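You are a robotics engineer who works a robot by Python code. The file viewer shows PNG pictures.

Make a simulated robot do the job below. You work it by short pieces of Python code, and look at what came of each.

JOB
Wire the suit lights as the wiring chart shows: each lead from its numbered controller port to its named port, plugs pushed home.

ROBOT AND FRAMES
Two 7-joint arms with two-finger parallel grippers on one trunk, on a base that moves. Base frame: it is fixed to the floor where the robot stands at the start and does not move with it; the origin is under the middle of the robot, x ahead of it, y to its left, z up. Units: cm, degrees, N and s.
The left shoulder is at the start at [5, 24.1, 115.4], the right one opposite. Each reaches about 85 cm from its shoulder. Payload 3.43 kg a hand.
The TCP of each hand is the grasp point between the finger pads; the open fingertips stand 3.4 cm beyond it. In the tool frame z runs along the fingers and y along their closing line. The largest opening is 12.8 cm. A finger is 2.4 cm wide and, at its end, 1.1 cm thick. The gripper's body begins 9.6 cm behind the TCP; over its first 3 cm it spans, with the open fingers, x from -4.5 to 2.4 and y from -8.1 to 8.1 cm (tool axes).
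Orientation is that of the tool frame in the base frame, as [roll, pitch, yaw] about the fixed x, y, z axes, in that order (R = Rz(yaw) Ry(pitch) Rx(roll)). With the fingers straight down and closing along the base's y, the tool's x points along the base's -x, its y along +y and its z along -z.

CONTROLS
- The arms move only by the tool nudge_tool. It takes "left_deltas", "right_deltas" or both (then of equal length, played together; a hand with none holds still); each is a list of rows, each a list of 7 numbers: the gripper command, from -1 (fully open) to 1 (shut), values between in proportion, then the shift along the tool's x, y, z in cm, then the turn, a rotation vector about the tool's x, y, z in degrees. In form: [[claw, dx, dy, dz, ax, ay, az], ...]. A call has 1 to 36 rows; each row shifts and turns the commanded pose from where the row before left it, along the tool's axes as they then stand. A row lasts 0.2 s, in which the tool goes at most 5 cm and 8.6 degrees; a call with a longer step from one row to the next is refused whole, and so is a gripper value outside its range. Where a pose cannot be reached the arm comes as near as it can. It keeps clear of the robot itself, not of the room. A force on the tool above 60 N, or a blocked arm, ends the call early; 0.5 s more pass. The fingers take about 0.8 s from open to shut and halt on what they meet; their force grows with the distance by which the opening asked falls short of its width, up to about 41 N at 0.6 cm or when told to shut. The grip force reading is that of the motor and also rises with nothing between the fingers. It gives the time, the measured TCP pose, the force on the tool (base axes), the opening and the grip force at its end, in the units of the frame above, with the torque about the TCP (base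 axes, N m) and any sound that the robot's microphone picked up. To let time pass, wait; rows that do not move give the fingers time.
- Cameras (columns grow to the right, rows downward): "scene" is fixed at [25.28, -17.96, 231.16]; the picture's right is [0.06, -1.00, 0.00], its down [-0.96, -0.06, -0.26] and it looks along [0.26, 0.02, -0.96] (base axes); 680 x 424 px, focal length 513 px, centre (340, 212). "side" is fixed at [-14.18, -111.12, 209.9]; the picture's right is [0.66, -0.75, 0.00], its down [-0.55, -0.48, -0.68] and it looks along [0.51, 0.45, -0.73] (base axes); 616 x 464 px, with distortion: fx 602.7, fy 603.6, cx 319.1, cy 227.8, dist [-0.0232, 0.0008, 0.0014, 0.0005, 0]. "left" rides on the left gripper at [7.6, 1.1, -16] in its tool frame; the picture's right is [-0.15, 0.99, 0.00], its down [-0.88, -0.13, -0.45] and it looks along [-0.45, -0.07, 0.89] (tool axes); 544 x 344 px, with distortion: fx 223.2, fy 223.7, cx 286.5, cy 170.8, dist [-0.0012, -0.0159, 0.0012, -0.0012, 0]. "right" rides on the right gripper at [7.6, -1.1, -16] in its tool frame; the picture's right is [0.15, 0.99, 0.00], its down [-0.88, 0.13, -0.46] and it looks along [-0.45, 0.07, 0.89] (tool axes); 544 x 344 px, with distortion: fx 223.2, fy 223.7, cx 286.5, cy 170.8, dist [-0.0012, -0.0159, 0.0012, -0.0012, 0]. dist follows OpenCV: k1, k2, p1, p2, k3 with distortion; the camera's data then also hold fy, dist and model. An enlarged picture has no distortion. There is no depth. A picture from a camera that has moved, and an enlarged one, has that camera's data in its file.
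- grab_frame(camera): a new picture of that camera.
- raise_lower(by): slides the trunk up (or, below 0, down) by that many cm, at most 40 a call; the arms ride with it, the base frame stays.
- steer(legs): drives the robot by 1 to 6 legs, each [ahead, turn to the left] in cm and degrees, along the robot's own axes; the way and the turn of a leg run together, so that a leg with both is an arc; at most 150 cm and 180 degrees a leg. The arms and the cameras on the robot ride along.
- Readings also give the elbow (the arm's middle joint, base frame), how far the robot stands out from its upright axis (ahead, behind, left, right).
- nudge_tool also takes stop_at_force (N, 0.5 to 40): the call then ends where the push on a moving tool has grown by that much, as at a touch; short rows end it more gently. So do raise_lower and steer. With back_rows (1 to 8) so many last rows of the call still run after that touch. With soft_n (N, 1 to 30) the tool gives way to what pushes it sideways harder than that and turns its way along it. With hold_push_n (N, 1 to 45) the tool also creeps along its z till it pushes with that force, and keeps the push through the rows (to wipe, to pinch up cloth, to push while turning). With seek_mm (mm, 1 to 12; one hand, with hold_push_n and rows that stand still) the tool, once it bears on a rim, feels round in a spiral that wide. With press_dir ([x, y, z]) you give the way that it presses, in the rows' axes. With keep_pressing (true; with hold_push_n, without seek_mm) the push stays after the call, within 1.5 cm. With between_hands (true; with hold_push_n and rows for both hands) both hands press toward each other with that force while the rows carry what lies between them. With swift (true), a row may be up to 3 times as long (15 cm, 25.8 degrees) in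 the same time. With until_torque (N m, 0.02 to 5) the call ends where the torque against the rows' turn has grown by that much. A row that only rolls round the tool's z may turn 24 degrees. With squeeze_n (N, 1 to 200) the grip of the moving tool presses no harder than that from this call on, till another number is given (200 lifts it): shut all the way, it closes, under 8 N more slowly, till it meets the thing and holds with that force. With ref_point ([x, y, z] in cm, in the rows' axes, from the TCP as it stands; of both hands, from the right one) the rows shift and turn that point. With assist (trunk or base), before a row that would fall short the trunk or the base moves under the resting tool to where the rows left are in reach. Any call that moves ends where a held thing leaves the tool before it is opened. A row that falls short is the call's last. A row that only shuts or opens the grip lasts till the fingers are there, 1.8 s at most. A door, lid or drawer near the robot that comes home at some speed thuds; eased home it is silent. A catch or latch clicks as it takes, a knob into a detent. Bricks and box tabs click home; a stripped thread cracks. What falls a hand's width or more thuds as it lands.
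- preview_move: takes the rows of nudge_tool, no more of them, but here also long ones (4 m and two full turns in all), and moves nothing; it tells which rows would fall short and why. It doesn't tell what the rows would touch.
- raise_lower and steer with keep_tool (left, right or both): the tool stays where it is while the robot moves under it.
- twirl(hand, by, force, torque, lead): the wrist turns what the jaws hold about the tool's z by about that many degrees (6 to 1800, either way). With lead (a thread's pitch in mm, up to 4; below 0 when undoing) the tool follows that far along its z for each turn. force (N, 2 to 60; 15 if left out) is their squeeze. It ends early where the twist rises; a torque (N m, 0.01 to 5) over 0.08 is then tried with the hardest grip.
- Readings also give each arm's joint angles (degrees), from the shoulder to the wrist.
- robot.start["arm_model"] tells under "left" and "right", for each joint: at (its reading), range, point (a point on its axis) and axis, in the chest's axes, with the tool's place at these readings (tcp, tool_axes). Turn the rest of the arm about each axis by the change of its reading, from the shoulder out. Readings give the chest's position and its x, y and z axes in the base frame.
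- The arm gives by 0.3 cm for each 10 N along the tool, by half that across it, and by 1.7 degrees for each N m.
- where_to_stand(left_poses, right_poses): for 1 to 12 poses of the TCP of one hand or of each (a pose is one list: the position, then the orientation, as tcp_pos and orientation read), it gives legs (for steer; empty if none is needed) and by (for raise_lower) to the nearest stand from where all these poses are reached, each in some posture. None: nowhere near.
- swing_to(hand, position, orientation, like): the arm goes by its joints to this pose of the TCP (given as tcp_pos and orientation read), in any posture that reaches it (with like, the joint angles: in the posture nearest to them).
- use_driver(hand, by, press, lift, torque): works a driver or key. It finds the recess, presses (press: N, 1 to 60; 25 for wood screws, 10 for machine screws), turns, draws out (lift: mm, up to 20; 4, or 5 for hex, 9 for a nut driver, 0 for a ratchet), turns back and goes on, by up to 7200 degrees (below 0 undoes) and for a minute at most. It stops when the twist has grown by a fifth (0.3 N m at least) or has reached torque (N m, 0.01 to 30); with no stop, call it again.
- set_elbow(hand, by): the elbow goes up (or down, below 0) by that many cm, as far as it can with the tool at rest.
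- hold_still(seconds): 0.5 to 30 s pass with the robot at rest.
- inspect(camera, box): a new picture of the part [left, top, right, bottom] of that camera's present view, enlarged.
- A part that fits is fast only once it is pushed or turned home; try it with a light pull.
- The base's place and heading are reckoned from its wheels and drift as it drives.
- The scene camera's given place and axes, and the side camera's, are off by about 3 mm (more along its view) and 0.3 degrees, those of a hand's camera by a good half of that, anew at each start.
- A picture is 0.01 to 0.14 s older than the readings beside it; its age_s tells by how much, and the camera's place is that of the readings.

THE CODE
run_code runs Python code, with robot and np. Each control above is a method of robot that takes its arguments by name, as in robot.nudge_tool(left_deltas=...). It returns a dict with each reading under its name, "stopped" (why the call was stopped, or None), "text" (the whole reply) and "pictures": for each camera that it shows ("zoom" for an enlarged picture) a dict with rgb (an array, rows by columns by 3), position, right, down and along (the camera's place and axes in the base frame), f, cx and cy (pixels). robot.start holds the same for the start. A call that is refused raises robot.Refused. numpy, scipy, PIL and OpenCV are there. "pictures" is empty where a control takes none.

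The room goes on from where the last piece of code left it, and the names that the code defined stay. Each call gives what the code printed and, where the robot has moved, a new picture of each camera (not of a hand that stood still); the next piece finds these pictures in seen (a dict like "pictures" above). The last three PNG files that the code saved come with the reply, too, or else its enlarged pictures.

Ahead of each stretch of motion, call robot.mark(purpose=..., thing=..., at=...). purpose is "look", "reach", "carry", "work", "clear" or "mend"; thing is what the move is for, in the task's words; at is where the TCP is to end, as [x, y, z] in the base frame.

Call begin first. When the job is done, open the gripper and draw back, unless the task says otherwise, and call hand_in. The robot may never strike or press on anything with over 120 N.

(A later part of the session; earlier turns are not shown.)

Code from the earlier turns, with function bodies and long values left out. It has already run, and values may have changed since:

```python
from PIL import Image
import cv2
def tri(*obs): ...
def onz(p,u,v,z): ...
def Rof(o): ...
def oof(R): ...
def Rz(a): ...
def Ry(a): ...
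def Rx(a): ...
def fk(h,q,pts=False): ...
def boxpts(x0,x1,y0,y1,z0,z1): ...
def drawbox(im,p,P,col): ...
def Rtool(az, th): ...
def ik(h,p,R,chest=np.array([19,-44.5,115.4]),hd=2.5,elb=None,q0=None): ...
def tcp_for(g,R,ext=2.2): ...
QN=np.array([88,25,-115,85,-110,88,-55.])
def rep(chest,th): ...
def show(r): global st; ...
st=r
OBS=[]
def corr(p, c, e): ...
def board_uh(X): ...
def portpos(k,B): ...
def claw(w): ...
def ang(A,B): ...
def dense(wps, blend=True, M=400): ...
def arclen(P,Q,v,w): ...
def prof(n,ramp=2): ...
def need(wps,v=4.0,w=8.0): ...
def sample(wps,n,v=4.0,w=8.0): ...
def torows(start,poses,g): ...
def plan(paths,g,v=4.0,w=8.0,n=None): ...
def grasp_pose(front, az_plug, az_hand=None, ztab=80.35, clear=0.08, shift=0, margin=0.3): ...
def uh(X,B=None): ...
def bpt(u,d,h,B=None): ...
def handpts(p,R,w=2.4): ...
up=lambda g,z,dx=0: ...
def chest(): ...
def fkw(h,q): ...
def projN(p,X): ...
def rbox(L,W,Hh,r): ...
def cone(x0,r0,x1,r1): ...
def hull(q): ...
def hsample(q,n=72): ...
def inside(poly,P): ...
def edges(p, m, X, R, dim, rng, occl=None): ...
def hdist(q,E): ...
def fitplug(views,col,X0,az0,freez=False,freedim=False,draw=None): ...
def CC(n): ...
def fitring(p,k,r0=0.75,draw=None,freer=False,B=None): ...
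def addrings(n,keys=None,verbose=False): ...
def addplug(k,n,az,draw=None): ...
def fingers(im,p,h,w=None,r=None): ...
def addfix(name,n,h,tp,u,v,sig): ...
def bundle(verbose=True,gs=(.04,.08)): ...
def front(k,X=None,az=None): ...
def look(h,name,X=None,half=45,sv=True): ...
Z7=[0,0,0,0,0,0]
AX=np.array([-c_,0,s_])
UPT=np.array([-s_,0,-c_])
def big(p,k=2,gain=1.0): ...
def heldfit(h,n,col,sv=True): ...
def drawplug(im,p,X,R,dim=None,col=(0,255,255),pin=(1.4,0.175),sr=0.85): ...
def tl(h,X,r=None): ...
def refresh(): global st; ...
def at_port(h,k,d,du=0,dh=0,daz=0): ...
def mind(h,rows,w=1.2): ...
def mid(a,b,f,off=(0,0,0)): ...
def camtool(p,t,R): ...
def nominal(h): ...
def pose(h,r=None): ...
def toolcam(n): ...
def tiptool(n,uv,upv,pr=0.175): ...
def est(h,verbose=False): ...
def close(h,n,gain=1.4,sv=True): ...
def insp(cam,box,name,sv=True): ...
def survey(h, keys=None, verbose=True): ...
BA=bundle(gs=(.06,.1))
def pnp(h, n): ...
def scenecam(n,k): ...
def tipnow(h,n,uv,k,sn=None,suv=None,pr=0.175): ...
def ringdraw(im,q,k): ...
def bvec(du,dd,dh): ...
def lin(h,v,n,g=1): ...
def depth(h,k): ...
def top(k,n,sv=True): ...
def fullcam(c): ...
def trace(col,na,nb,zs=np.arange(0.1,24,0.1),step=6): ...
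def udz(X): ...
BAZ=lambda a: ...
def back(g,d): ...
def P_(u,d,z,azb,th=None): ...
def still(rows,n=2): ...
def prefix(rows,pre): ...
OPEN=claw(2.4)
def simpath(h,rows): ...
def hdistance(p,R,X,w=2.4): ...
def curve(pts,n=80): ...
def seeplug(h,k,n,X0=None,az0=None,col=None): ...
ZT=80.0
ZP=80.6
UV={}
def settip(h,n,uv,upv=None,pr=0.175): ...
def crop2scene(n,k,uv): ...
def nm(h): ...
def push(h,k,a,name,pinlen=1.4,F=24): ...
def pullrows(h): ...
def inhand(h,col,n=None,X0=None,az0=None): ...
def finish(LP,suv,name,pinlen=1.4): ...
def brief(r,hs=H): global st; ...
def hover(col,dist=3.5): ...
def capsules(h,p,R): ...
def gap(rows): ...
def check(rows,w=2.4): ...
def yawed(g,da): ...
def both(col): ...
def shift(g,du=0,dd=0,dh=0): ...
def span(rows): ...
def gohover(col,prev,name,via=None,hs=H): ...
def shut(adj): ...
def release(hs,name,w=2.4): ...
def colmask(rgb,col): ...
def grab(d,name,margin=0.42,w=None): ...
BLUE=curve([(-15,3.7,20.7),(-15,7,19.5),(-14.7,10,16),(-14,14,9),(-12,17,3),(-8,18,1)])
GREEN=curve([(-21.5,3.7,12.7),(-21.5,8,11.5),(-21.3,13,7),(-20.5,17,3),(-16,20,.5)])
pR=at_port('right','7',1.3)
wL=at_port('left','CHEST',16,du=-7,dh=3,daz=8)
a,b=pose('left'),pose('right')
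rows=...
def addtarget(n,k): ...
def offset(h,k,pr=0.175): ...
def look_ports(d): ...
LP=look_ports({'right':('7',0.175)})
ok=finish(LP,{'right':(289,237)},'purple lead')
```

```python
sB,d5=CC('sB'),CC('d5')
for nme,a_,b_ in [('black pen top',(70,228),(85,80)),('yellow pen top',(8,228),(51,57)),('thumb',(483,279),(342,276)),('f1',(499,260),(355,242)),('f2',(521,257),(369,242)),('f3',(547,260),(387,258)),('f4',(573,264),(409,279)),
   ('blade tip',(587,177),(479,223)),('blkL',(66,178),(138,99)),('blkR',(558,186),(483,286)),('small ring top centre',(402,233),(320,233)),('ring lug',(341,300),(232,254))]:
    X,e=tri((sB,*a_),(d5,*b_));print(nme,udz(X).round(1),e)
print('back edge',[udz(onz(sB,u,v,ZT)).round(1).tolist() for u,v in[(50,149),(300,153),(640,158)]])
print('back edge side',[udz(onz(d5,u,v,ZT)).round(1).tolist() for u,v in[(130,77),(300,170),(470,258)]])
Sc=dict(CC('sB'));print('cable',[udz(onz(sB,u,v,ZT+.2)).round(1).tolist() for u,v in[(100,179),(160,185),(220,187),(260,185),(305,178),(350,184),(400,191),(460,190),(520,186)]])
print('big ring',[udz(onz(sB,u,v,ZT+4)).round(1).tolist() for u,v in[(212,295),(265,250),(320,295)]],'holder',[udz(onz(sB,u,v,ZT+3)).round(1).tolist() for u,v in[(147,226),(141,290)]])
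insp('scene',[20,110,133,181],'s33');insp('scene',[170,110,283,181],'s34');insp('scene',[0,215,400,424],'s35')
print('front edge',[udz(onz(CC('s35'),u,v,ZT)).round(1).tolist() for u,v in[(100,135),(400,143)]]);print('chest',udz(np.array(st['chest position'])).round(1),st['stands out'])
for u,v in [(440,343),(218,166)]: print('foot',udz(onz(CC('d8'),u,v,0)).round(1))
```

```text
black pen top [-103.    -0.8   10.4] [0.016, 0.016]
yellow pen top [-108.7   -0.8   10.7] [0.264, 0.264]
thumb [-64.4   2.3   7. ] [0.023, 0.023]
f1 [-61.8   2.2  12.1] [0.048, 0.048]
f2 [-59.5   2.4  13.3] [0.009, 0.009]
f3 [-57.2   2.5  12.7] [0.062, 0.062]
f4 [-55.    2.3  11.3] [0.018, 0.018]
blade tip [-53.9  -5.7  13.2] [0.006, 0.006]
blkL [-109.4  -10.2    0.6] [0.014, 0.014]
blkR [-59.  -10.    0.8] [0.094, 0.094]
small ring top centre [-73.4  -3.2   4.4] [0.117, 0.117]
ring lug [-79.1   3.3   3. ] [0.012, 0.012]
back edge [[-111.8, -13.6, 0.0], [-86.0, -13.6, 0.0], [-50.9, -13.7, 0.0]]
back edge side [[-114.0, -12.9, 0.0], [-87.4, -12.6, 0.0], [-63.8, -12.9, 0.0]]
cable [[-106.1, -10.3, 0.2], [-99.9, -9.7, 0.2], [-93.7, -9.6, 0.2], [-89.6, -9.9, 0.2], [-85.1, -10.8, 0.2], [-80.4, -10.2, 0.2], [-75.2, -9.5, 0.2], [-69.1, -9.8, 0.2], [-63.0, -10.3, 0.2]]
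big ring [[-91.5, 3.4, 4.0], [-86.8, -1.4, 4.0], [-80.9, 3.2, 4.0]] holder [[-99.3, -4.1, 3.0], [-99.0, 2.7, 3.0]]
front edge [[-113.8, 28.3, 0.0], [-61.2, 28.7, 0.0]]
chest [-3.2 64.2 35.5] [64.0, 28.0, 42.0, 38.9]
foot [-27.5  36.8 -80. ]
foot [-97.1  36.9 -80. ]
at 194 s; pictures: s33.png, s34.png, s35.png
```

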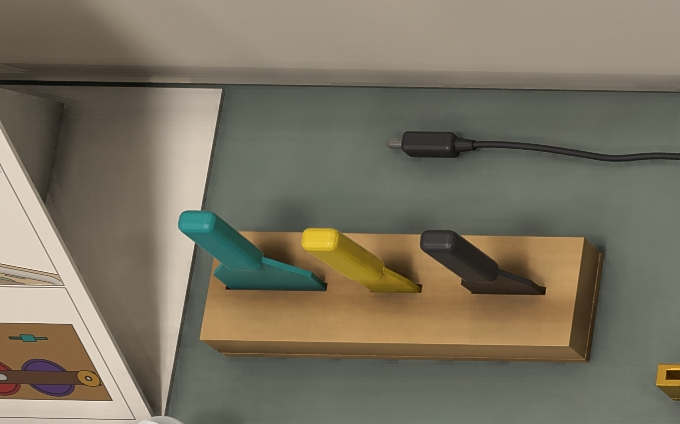

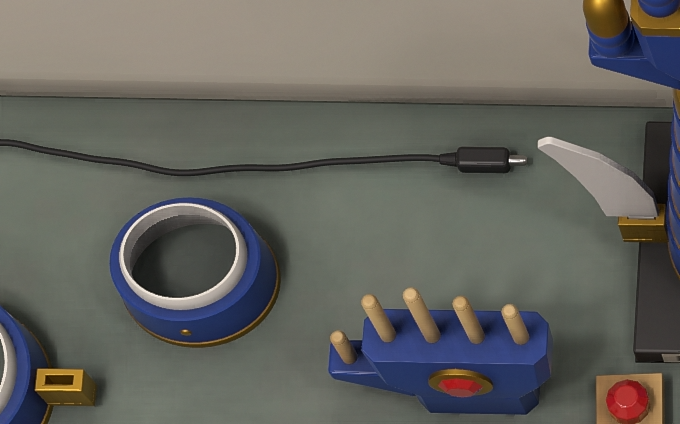

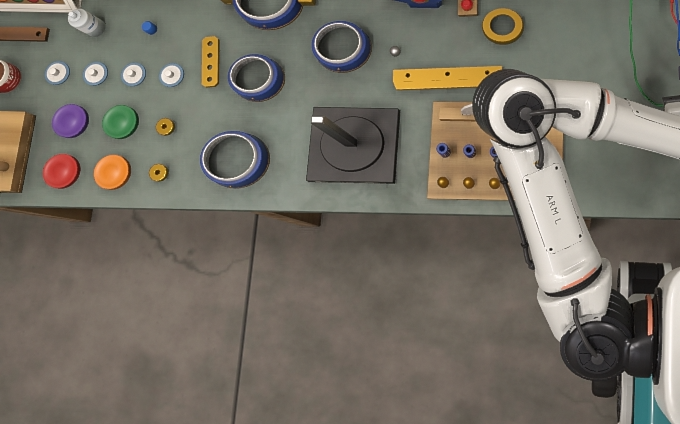

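```python
S0=robot.start['pictures']['scene'];L0=robot.start['pictures']['left']
X,e=tri((S0,187,245),(L0,466,159));X=X+[-2.3,-0.62,0];print('post top',udz(X).round(1),e)
def stand(u,d,hb): 
    p=bpt(u,d,0);p[2]=115.4;return p,BAZ(hb)
Xb=P_(-59.0,-10.1,0.6,0)[0]
gB=grasp_pose(*front('',Xb,BAZ(-90)),BAZ(-63),ztab=ZT,clear=0.05,margin=0.42,shift=-0.4)
def plugat(u,d,z,azb,th):
    R=Rtool(BAZ(azb),th);return P_(u,d,z,0)[0]-R@(2.05*AX-2.9*UPT),R
seq=[up(gB,20),gB,plugat(-63,-8.5,18,-58,42),plugat(-73,-8.5,38,-40,62),plugat(-82,-8,58,-20,80),plugat(-84,14,72,0,80)]
for u,d,hb in[(-72,63,35),(-76,62,30),(-68,63,45)]:
    c,hd=stand(u,d,hb);print('stand',u,d,hb);q=QN
    for g in seq:
        q,e,P=ik('right',*g,chest=c,hd=hd,q0=q);print('  ',q.round(0),round(e,2),'elbow',udz(P[3]).round(0),'wrist',udz(P[5]).round(0))
print(udz(handpts(*gB,3.8))[:,1].min())
```

```text
post top [-69.8  29.   21.1] [0.165, 0.165]
stand -72 63 35
   [ 117.   45. -123.   73. -102.  102.  -63.] 0.0 elbow [-50.  16.  45.] wrist [-74.  -2.  42.]
   [  86.   45. -110.   68. -116.   89.  -53.] 0.0 elbow [-51.  14.  33.] wrist [-74.  -2.  22.]
   [ 113.   41. -123.   78. -104.  101.  -57.] 0.0 elbow [-53.  15.  44.] wrist [-78.   1.  38.]
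   [ 131.   21. -130.   75. -105.  105.  -72.] 0.0 elbow [-60.  21.  54.] wrist [-88.  10.  51.]
   [ 139.   13. -121.   66. -122.   99.  -96.] 0.0 elbow [-63.  25.  58.] wrist [-91.  17.  63.]
   [ 162.   12. -102.   75. -107.  107. -109.] 0.0 elbow [-57.  34.  64.] wrist [-84.  41.  77.]
stand -76 62 30
   [ 116.   44. -122.   74. -103.  101.  -65.] 0.0 elbow [-51.  17.  45.] wrist [-74.  -2.  42.]
   [  86.   44. -110.   69. -117.   88.  -55.] 0.0 elbow [-52.  15.  33.] wrist [-74.  -2.  22.]
   [ 113.   40. -122.   80. -105.  100.  -58.] 0.0 elbow [-53.  16.  44.] wrist [-78.   1.  38.]
   [ 132.   21. -129.   79. -106.  103.  -72.] 0.0 elbow [-61.  21.  54.] wrist [-88.  10.  51.]
   [ 141.   14. -119.   71. -121.   97.  -95.] 0.0 elbow [-63.  25.  58.] wrist [-91.  17.  63.]
   [ 162.   14.  -97.   80. -107.  107. -109.] 0.0 elbow [-57.  34.  64.] wrist [-84.  41.  77.]
stand -68 63 45
   [ 122.   57. -126.   80. -103.  106.  -58.] 0.0 elbow [-48.  13.  44.] wrist [-74.  -2.  42.]
   [  86.   57. -110.   76. -116.   92.  -48.] 0.0 elbow [-50.  12.  34.] wrist [-74.  -2.  22.]
   [ 118.   52. -127.   85. -104.  105.  -52.] 0.0 elbow [-51.  13.  44.] wrist [-78.   1.  38.]
   [ 135.   29. -135.   79. -105.  109.  -69.] 0.0 elbow [-60.  18.  54.] wrist [-88.  10.  51.]
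   [ 142.   20. -126.   70. -123.  103.  -94.] 0.0 elbow [-62.  22.  58.] wrist [-91.  17.  63.]
   [ 164.   12. -109.   75. -106.  110. -108.] 0.0 elbow [-58.  33.  65.] wrist [-84.  41.  77.]
-13.13392195247826
at 194 s; pictures: none, as the robot has not moved
```

```python
a,b=pose('left'),pose('right');pL=at_port('left','CHEST',1.3);travR=P_(29,21,32,-50)
WR=[b,back(b,8),P_(14,17,22,-8),travR];n=need(WR,3.4,7.5);Rr=torows(b,sample(WR,n,3.4,7.5),OPEN)
WL=[a,at_port('left','CHEST',9,du=-1,dh=1.5),at_port('left','CHEST',4),pL];m=need(WL,2.4,7);k=max(n-m,4)
L=[[1]+Z7]*k+torows(a,sample(WL,m,2.4,7),1);Rr+=[[OPEN]+Z7]*(len(L)-len(Rr))
for r_ in Rr[:4]: r_[0]=claw(2.1)
rows=still({'left_deltas':L,'right_deltas':Rr});check(rows)
release(['right'],'purple lead',2.1)
robot.mark(purpose='carry',thing='purple lead to CHEST',at=pL[0].tolist())
r=brief(robot.nudge_tool(**rows))
LP=look_ports({'left':('CHEST',0.175)})
```

```text
16 rows; board,table [(3.36, 12.34), (1.1, 5.43)] hands gap 7.5 every row is in reach
t 195.1 stopped: 
t 198.4 stopped: 
  left [72.44, -39.98, 95.74] [179.9, 37.8, -177.2] F [0.1, 0.3, 0.5] w 1.06 q [109, 16, -115, 98, -114, 66, -87]
  right [59.85, -75.57, 111.95] [-179.6, 37.7, 133.4] F [-0.5, -0.4, 0.4] w 2.36 q [145, 47, -123, 121, -90, 96, -71]
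  own ring [ 0.01 -0.13] 26 0.002
left 2 rings; by hand camera and table height: du,d,dh [-0.02  1.44  0.11]
left CHEST tip du,d,dh [-0.01  1.43 -0.02]
at 198 s; pictures: scene, right, left, side, o.png
```

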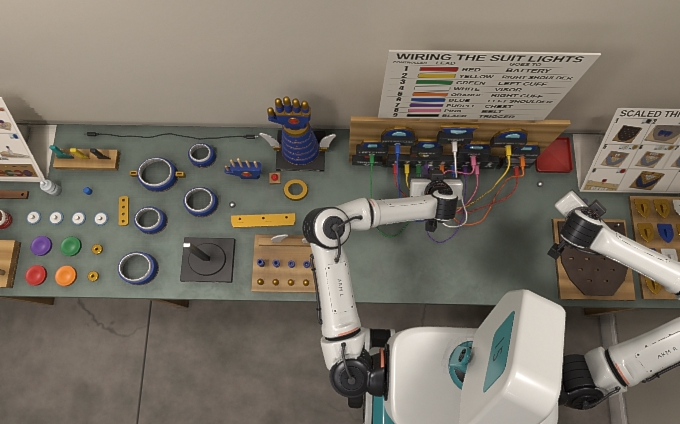

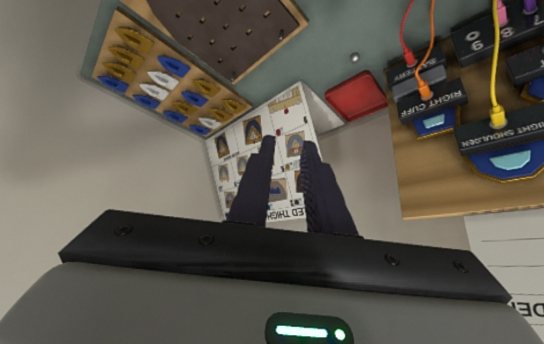

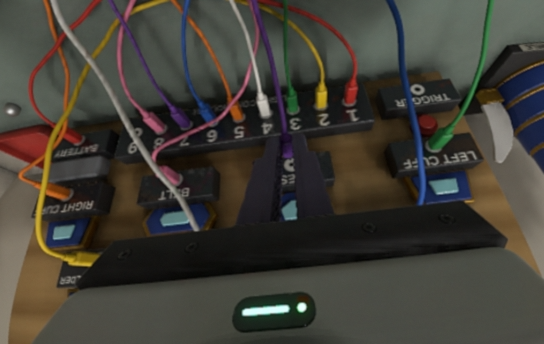

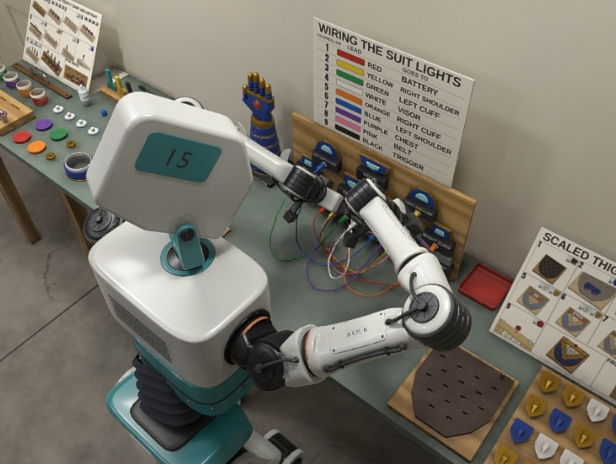

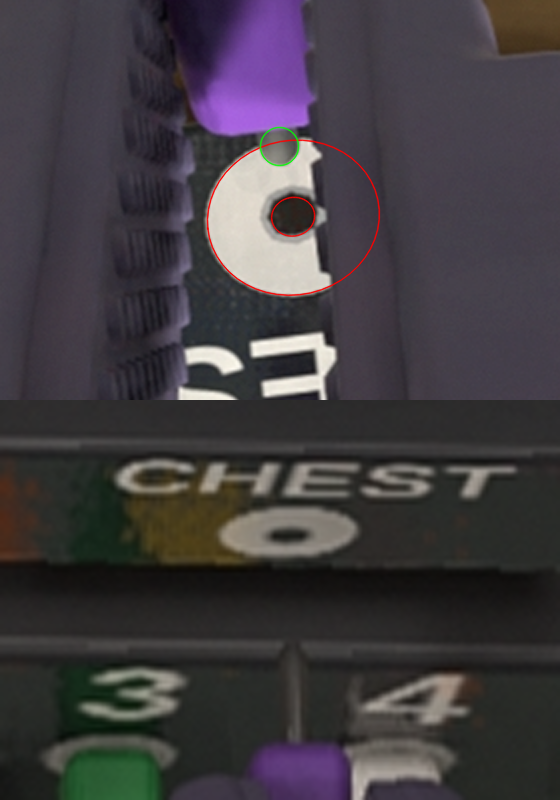

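```python
ok=finish(LP,{'left':(292,252)},'purple lead');assert ok
a=pose('left');travL=P_(-24,22,32,20)
rows=still(plan({'left':[back(a,7),P_(-9,17,27,3),travL]},OPEN,v=3.6,w=7.5),1);check(rows)
print([round(float(hdistance(p,R,np.r_[BLUE,GREEN],2.4).min()),1) for p,R in simpath('left',rows['left_deltas'])])
release(['left'],'purple lead')
robot.mark(purpose='clear',thing='purple lead',at=travL[0].tolist())
r=brief(robot.nudge_tool(**rows));print(r['stands out'],r['left_elbow'],r['right_elbow'],r['chest position'])
insp('scene',[352,125,465,196],'s36');insp('scene',[440,125,553,196],'s37');
```

```text
left 2 rings; by hand camera and table height: du,d,dh [-0.02  1.44  0.11]
   with the scene camera [-0.01  1.38  0.08] [0.005, 0.005] tip along,y,up [ 5.15  0.02 -3.02] before [ 5.1   0.02 -2.99]
t 199.3 stopped: 
  own ring [-0.03 -0.01] 21 0.004
left 3 rings; by hand camera and table height: du,d,dh [-0.04  0.24 -0.  ]
t 202.4 stopped: stopped in row 13 (left hand): the force on the tool changed by as much as 
  left [75.37, -39.87, 95.79] [179.3, 36.5, -177.3] F [-7.5, 2.1, 4.1] w 1.06 q [108, 14, -114, 89, -110, 64, -94]
  > heard: snap
left CHEST tip du,d,dh [-0.04 -1.51 -0.15]
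t 203.3 stopped: 
  left [75.34, -39.86, 95.74] [179.5, 37.0, -177.2] F [3.0, 0.1, 2.4] w 1.06 q [108, 14, -114, 90, -111, 64, -93]
left CHEST tip du,d,dh [-0.05 -1.51 -0.1 ]
13 rows; board,table [(1.27, 13.25)] hands gap 16.3 every row is in reach
[6.0, 6.0, 6.3, 6.0, 6.8, 8.9, 10.3, 11.5, 12.7, 14.8, 16.5, 17.4, 17.4]
t 204.1 stopped: 
t 206.9 stopped: 
  left [56.03, -22.99, 112.21] [179.5, 37.4, -157.5] F [0.0, -0.1, 0.2] w 2.45 q [137, 47, -104, 131, -89, 94, -80]
  right [59.71, -75.41, 111.83] [-179.6, 37.7, 133.6] F [0.4, 0.0, 0.9] w 2.36 q [145, 47, -123, 121, -90, 96, -71]
[48.0, 28.0, 51.9, 52.5] [34.58, 0.49, 131.79] [34.71, -90.42, 133.41] [14.84, -45.39, 115.27]
at 207 s; pictures: scene, left, side, o.png, s36.png, s37.png
```

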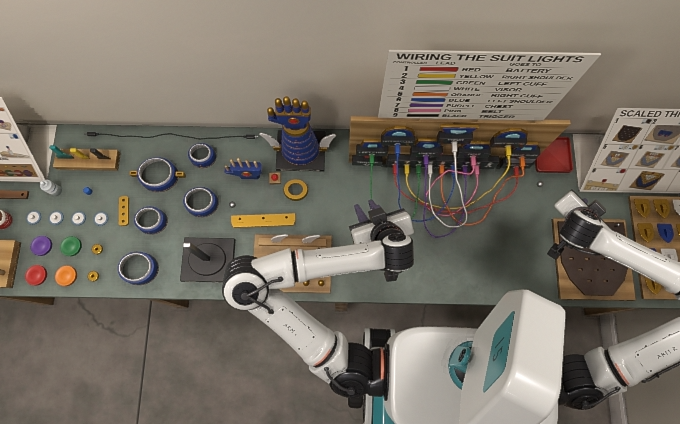

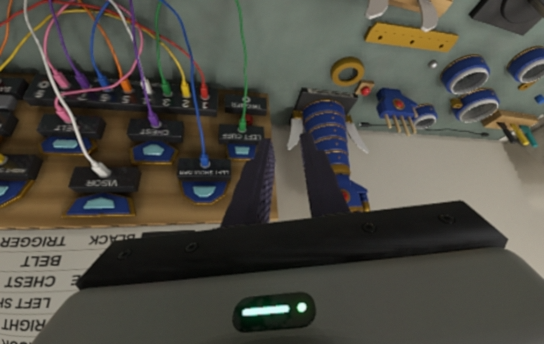

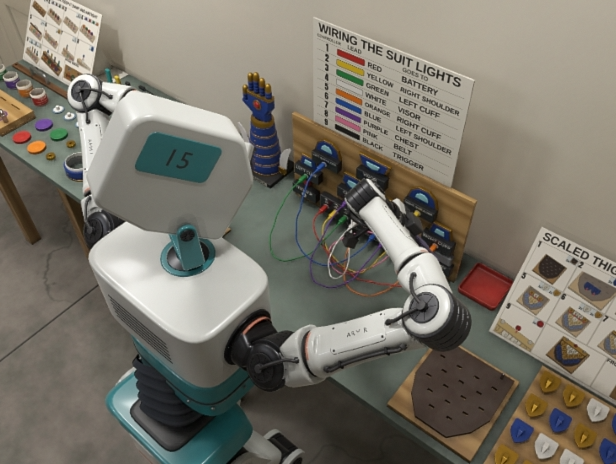

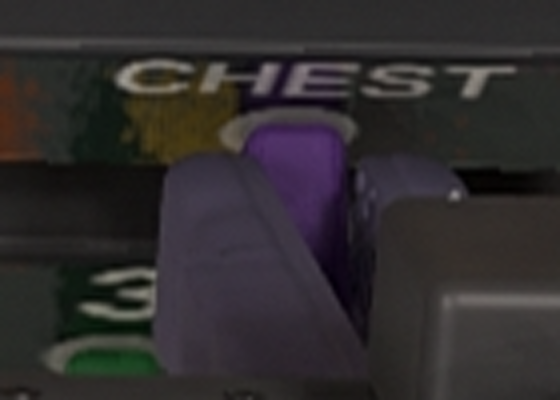

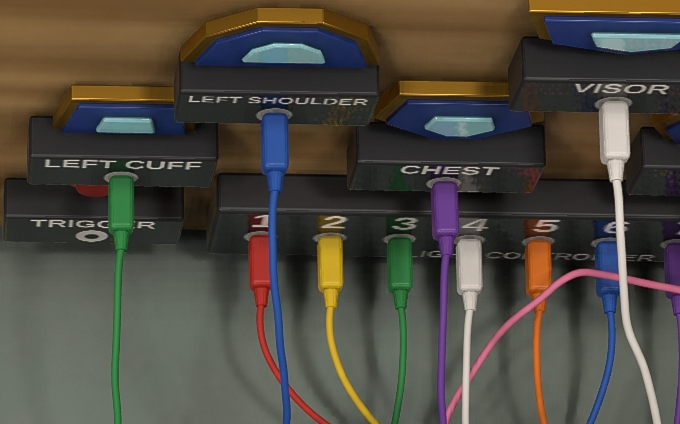

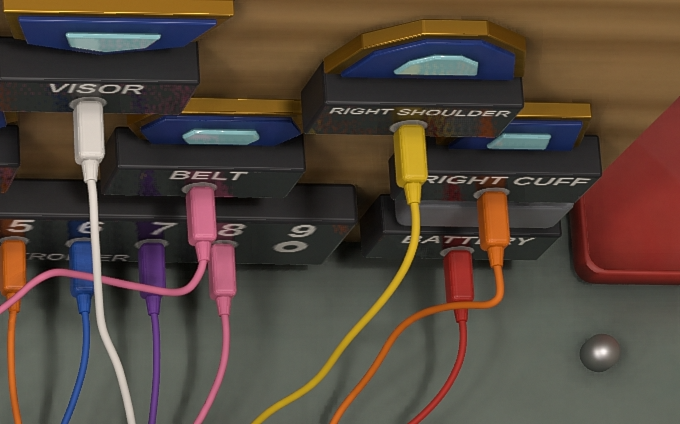

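```python
def drive(p,legs):
    u,d,h=p
    for s,t in legs:
        a,b=np.radians(h),np.radians(h+t)
        if abs(t)<1e-6: u-=s*np.sin(a);d-=s*np.cos(a)
        else: k=s/(b-a);u-=k*(np.cos(a)-np.cos(b));d-=k*(np.sin(b)-np.sin(a))
        h+=t;print(np.round([u,d,h],1))
    return u,d,h
c,hd=chest();p0=(*udz(c)[:2],hd-BA['B'][3]);print(p0);HOME=p0
LEGS=[[-20,84.5],[74.5,0],[8,-47.8]];drive(p0,LEGS)
robot.mark(purpose='reach',thing='black lead by the wall',at=gB[0].tolist())
r=brief(robot.steer(legs=LEGS));c,hd=chest();print(udz(c).round(1),hd-BA['B'][3])
```

```text
(np.float64(-3.2797617781587403), np.float64(64.3152813771147), np.float64(-1.7192863764297128))
[ 8.6 78.2 82.8]
[-65.3  68.8  82.8]
[-72.   64.8  35. ]
t 216.9 stopped: 
  left [31.83, 65.67, 112.11] [179.4, 37.7, -123.6] F [-0.4, -0.1, -0.6] w 2.45 q [137, 47, -104, 131, -89, 94, -80]
  right [64.49, 24.31, 111.98] [-179.6, 37.8, 167.6] F [-0.4, -0.2, -0.4] w 2.36 q [145, 47, -123, 121, -90, 96, -71]
[-72.8  65.3  35.2] 32.31979880669297
at 217 s; pictures: scene, right, left, side
```

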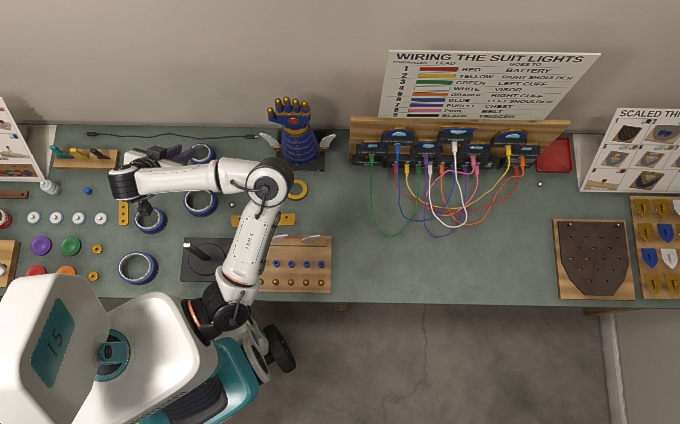

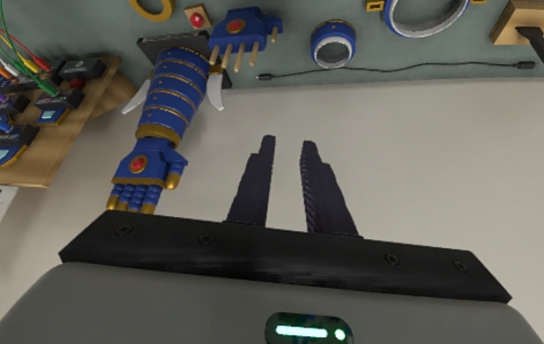

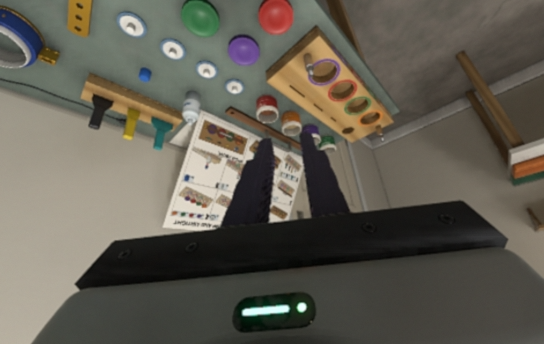

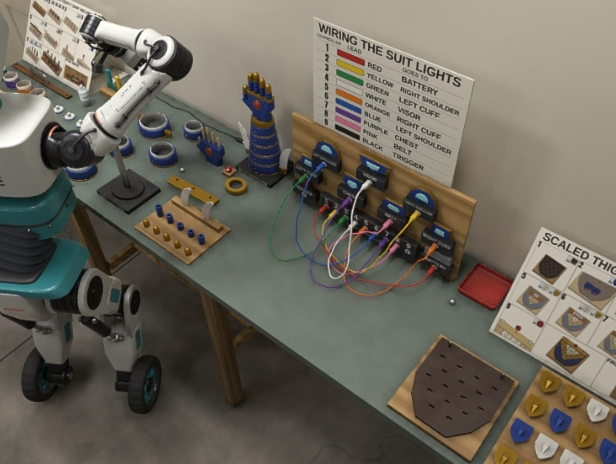

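```python
B_OLD=BA['B'].copy()
s33,s34=CC('s33'),CC('s34');SC_OLD={n:CC(n) for n in('s33','s34','sB','d5')}
ref={}
for k,p,uv,az in(('L',s33,(429,144),90),('R',s34,(484,160),-90)):
    x,e,m=fitplug([p],'bk',onz(p,*uv,ZP),BAZ(az));ref[k]=udz(x[:3]);print(k,ref[k].round(2),round(x[3]-BA['B'][3],1),round(e,2),m)
insp('right',[220,45,310,102],'r24');insp('right',[460,35,544,92],'r25')
```

```text
L [-109.32  -10.15    0.6 ] 88.6 0.3 29
R [-59.15 -10.17   0.6 ] -91.5 0.97 49
at 217 s; pictures: r24.png, r25.png
```

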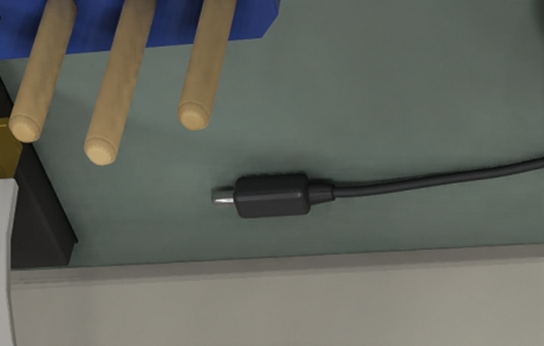

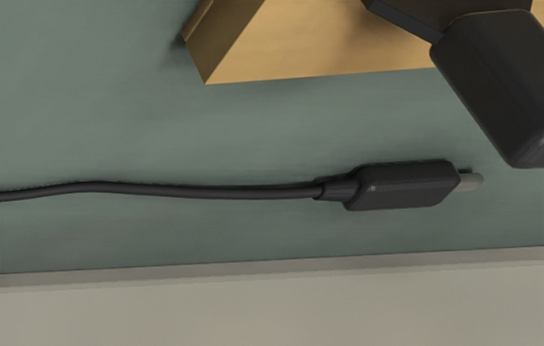

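```python
XR=onz(CC('r24'),272,195,ZP);XL=onz(CC('r25'),403,185,ZP)
print('before',udz(XR).round(2),udz(XL).round(2),np.linalg.norm(XR-XL))
d=XR-XL;yaw=np.degrees(np.arctan2(d[1],d[0]))+90+np.degrees(np.arctan2(ref['R'][1]-ref['L'][1],ref['R'][0]-ref['L'][0]))
B=B_OLD.copy();B[3]=yaw;B[:2]+=(XR-bpt(*ref['R'][:2],0,B))[:2];BA['B']=B;print(B.round(2),B_OLD.round(2))
c,hd=chest();print('chest',udz(c).round(1),hd-B[3])
print('after',udz(XR).round(2),udz(XL).round(2),'edge',[udz(onz(CC('r24'),u,v,ZT)).round(2).tolist() for u,v in((100,265),(500,243))])
print('finger tips of the small hand',[udz(onz(CC('r24'),u,v,ZT+z)).round(1).tolist() for u,v,z in((25,128,12.7),(100,150,13.3),(193,115,12.1))])
gB=grasp_pose(*front('',XR,BAZ(-91)),BAZ(-63),ztab=ZT,clear=0.05,margin=0.42,shift=-0.35)
print(udz(gB[0]).round(2),udz(handpts(*gB,3.7))[:,1].min().round(2),udz(pose('right')[0]).round(1))
OB=[]
for u,d,z in[(-64.4,2.3,7),(-61.8,2.2,12.1),(-59.5,2.4,13.3),(-57.2,2.5,12.7),(-55,2.3,11.3),(-53.9,-5.7,13.2),(-69.8,29,21.1)]:
    OB+=[P_(u,d,zz,0)[0] for zz in np.arange(z,0,-1)]
OB+=[P_(-73.4+4.4*np.cos(a),-3.2+4.4*np.sin(a),4.4,0)[0] for a in np.linspace(0,6.28,24)]
OB+=[P_(-46+5*np.cos(a),-5.7+5*np.sin(a),z,0)[0] for a in np.linspace(0,6.28,12) for z in range(2,36,3)]
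OB=np.array(OB)
rows=still(plan({'right':[shift(gB,-4,4,22),shift(gB,-1,1.3,9),shift(gB,0,0.6,3.5)]},claw(3.7),v=3.2,w=7.5),1)
print(len(rows['right_deltas']),robot.preview_move(**rows)['text'])
print([(round(float(hdistance(p,R,OB,3.7).min()),1),round(float(udz(handpts(p,R,3.7))[:,1].min()+13.7),1)) for p,R in simpath('right',rows['right_deltas'])+[gB]])
```

```text
before [-59.6   -7.01   0.6 ] [-109.97   -6.55    0.6 ] 50.368039580196005
[ 76.58 -45.35  85.06   3.24] [ 79.24 -45.59  85.06   2.74]
chest [-73.   62.1  35.2] 31.82084003144886
after [-59.15 -10.17   0.6 ] [-109.52  -10.15    0.6 ] edge [[-51.06, -13.57, 0.0], [-67.16, -13.53, 0.0]]
finger tips of the small hand [[-57.9, 2.6, 12.7], [-59.8, 2.4, 13.3], [-61.9, 2.2, 12.1]]
[-60.89  -9.21   3.47] -13.22 [-70.1   8.1  31.9]
16 every row is in reach
[(16.8, 17.3), (16.2, 15.9), (14.7, 13.7), (13.4, 11.7), (12.3, 9.6), (11.4, 7.7), (10.7, 5.8), (9.8, 4.2), (8.2, 3.6), (6.3, 3.0), (4.7, 2.4), (4.1, 1.9), (3.7, 1.5), (3.5, 1.2), (3.4, 1.1), (3.4, 1.1), (3.6, 0.5)]
at 217 s; pictures: scene, side
```

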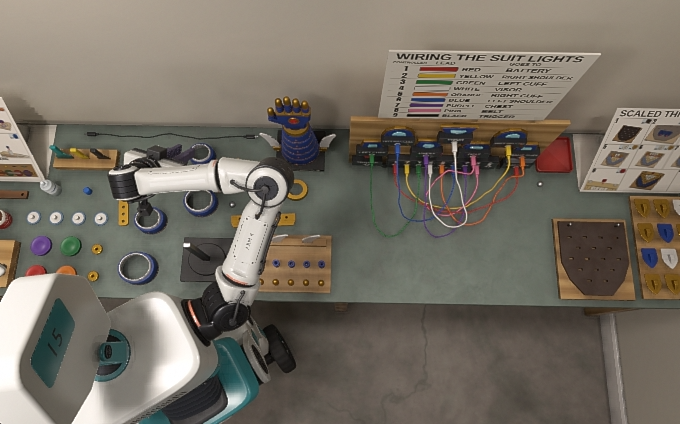

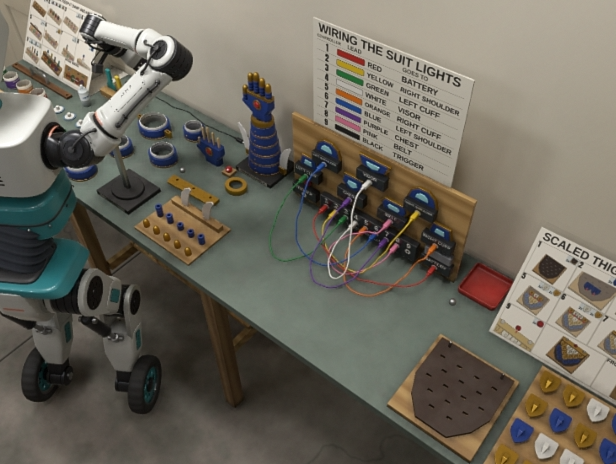

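```python
gB=grasp_pose(*front('',XR,BAZ(-91)),BAZ(-63),ztab=ZT,clear=0.05,margin=0.42,shift=-0.2)
rows=still(plan({'right':[shift(gB,-4,4,22),shift(gB,-1,1.6,9),shift(gB,0,0.7,3.5)]},claw(3.1),v=3.0,w=7.5),1)
robot.mark(purpose='reach',thing='black lead, right plug',at=gB[0].tolist())
r=brief(robot.nudge_tool(**rows),['right'])
look('right','r26',X=XR,sv=False)
im,q=big(CC('r26'),2,1.6);X,az=seeplug('right','bkR','r26',XR,BAZ(-91),'bk');drawplug(im,q,X,Rz(az),pin=(0.95,0.275));Image.fromarray(im).save('o.png')
```

```text
t 220.3 stopped: 
  right [81.86, 16.05, 86.64] [-179.8, 38.0, 120.3] F [0.3, -0.5, -0.3] w 3.07 q [98, 40, -124, 72, -106, 87, -51]
bkR u,d [-59.35 -10.21] az_b -88.6 moved [0.02 0.2 ] err 0.98 47
at 220 s; pictures: scene, right, side, o.png
```

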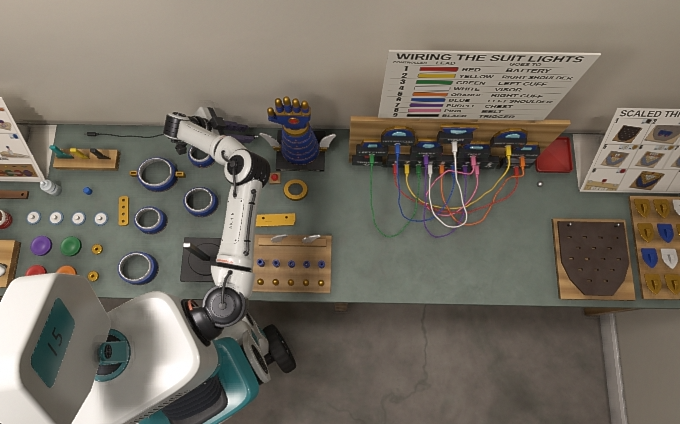

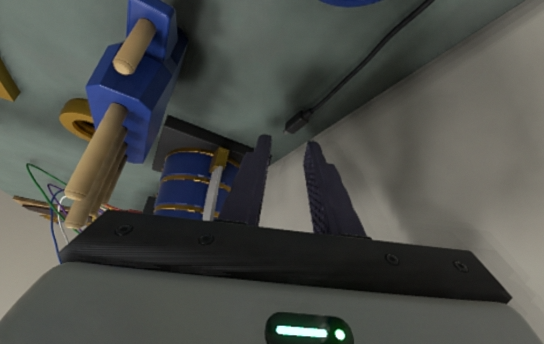

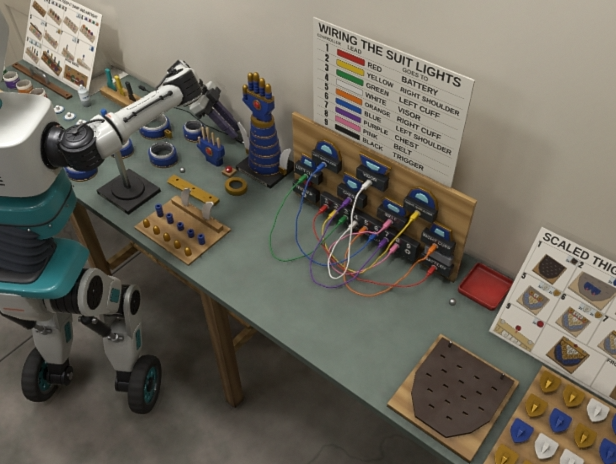

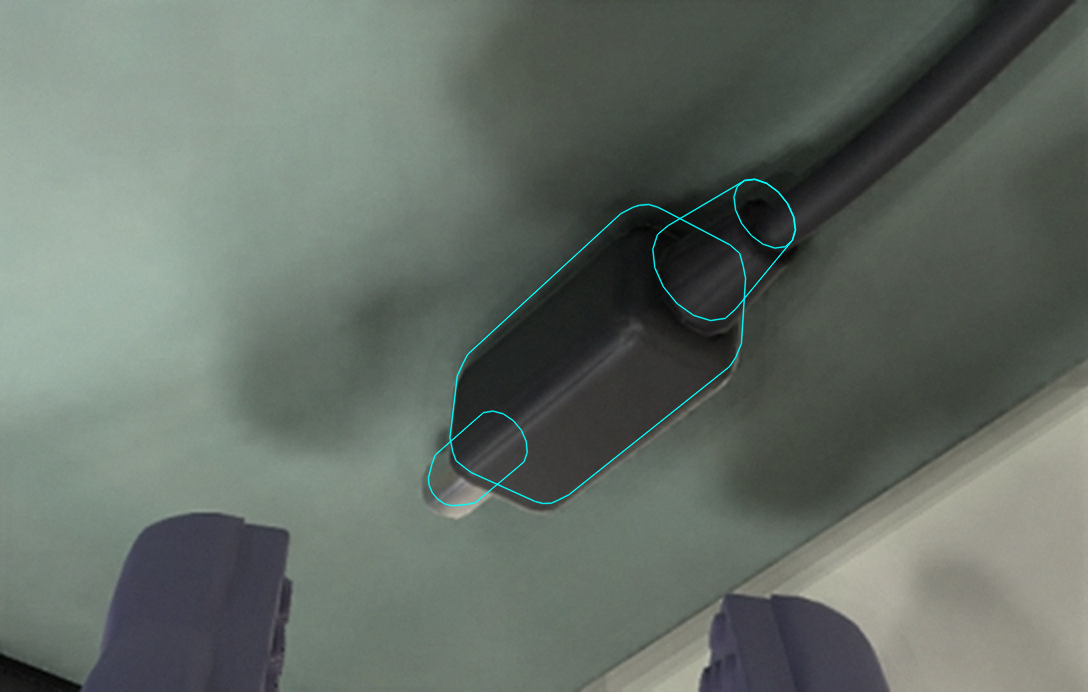

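```python
Xb=bpt(-59.2,-10.25,0);Xb[2]=ZP
gB=grasp_pose(*front('',Xb,BAZ(-90.5)),BAZ(-63),ztab=ZT,clear=0.1,margin=0.45,shift=-0.22)
print(udz(handpts(*gB,3.1))[:,1].min())
r=brief(robot.nudge_tool(**still(plan({'right':[gB]},claw(3.1),n=7),1),stop_at_force=4),['right']);print(udz(pose('right')[0]).round(2),udz(gB[0]).round(2))
close('right','r27',1.7)
```

```text
-13.12406704967308
t 222.3 stopped: 
  right [82.37, 16.21, 83.57] [-179.8, 37.9, 120.3] F [-0.5, -0.1, 0.4] w 3.07 q [94, 38, -124, 67, -106, 84, -52]
[-61.09  -9.29   3.62] [-61.03  -9.38   3.52]
at 222 s; pictures: scene, right, side, r27.png
```

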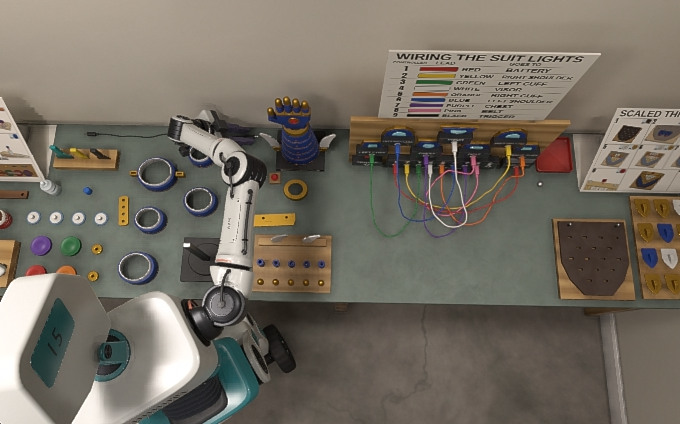

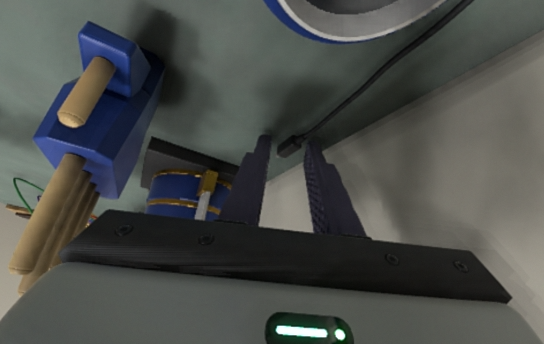

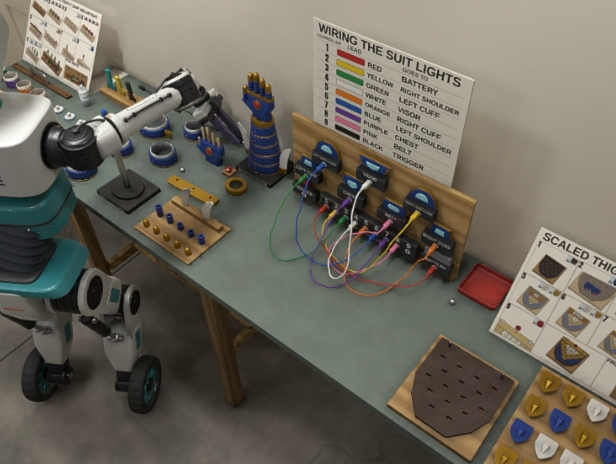

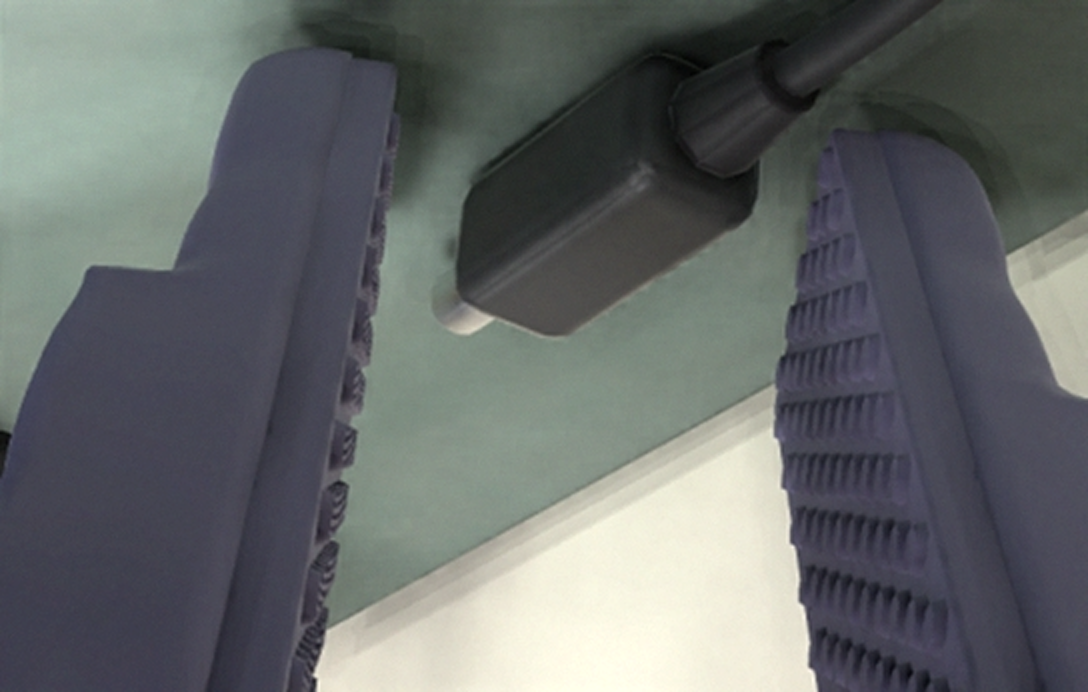

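```python
r=brief(robot.nudge_tool(right_deltas=lin('right',[0,0,-0.08],1,claw(3.1))+[[1]+Z7]),['right']);print(udz(pose('right')[0]).round(2))
close('right','r28',1.9)
```

```text
t 223.1 stopped: 
  right [82.32, 16.24, 83.44] [179.9, 37.5, 120.2] F [0.1, 0.4, -0.3] w 1.08 q [94, 39, -124, 67, -106, 83, -51]
[-61.1   -9.27   3.54]
at 223 s; pictures: scene, right, side, r28.png
```

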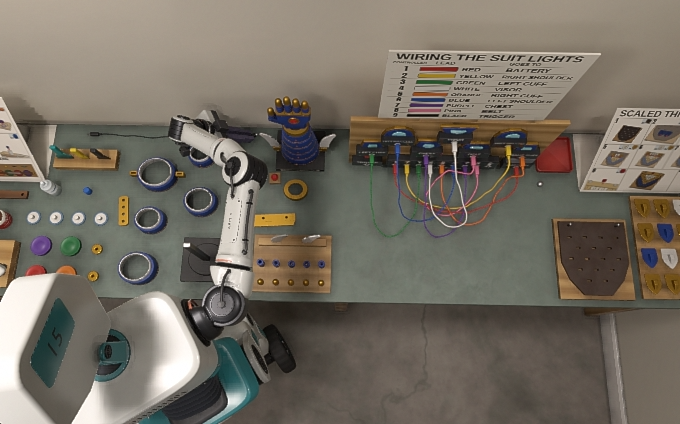

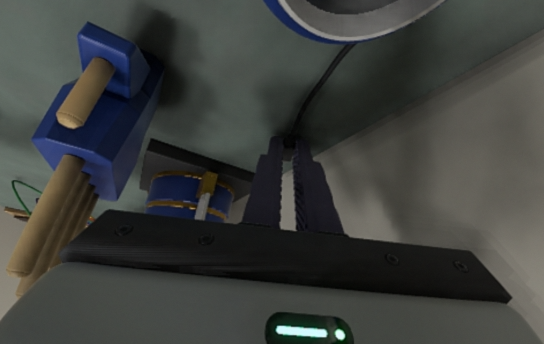

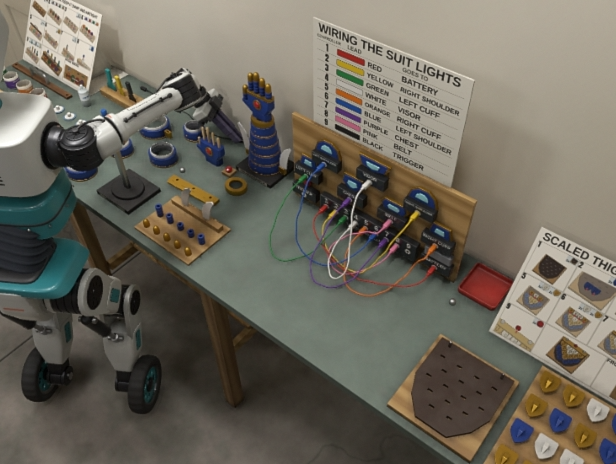

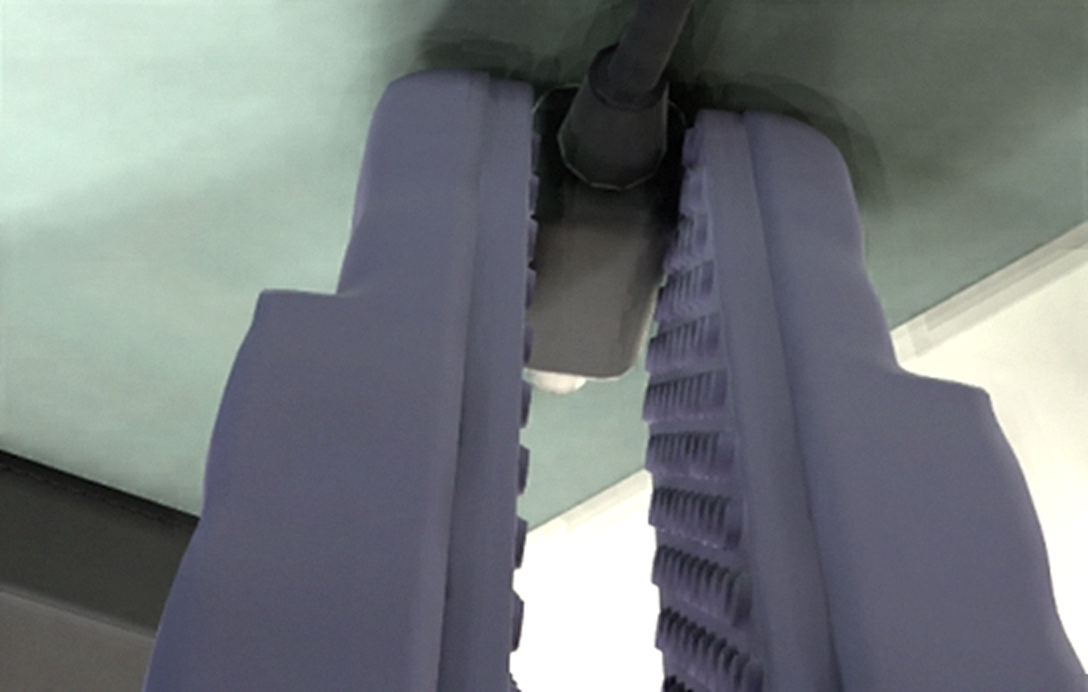

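```python
settip('right','r28',(558,361),pr=0.275)
seq=[plugat(-59.8,-9.3,9,-62,40),plugat(-65,-9,22,-56,52),plugat(-75,-8.8,40,-42,67),plugat(-84,-8,60,-22,80)]
rows=still(plan({'right':seq},1,v=3.0,w=6),2)
print(len(rows['right_deltas']),robot.preview_move(**rows)['text'])
print([(round(float(hdistance(p,R,OB,1.2).min()),1),round(float(udz(handpts(p,R,1.2))[:,1].min()+13.7),1)) for p,R in simpath('right',rows['right_deltas'])])
print('gap to left hand',gap(rows))
```

```text
right tip along,y,up [ 4.74 -0.03 -2.92] front of plug beyond finger 0.3
25 every row is in reach
[(3.6, 0.9), (3.9, 1.2), (5.0, 1.6), (5.2, 2.1), (6.2, 2.6), (7.9, 2.7), (10.2, 2.7), (12.3, 2.8), (13.7, 2.9), (15.2, 3.0), (16.7, 3.1), (18.1, 3.2), (19.6, 3.3), (21.5, 3.4), (23.5, 3.5), (25.4, 3.6), (27.5, 3.8), (29.7, 4.0), (32.0, 4.3), (34.5, 4.5), (37.1, 4.7), (38.9, 4.9), (39.8, 5.0), (39.8, 5.0), (39.8, 5.0)]
gap to left hand 24.0
at 223 s; pictures: scene, side
```

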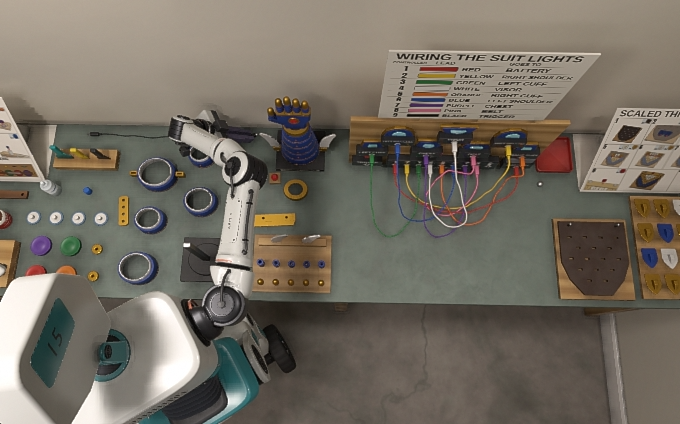

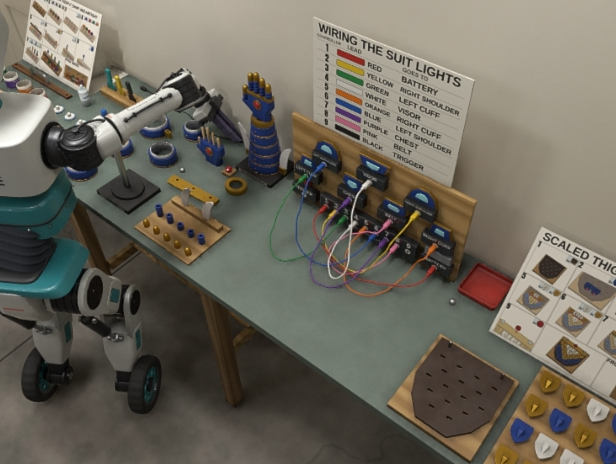

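```python
robot.mark(purpose='carry',thing='black lead to port 9',at=seq[-1][0].tolist())
r=brief(robot.nudge_tool(**rows),['right']);print(r['right_elbow'],r['chest position'])
insp('side',[120,0,300,200],'d13');insp('scene',[60,60,300,230],'s38');
```

```text
t 228.3 stopped: 
  right [76.21, 40.33, 140.66] [-178.9, 80.6, 162.4] F [0.1, -0.4, 0.5] w 1.08 q [137, 3, -120, 53, -120, 97, -100]
[46.32, 19.95, 137.62] [10.5, 24.05, 115.34]
at 229 s; pictures: scene, right, side, d13.png, s38.png
```

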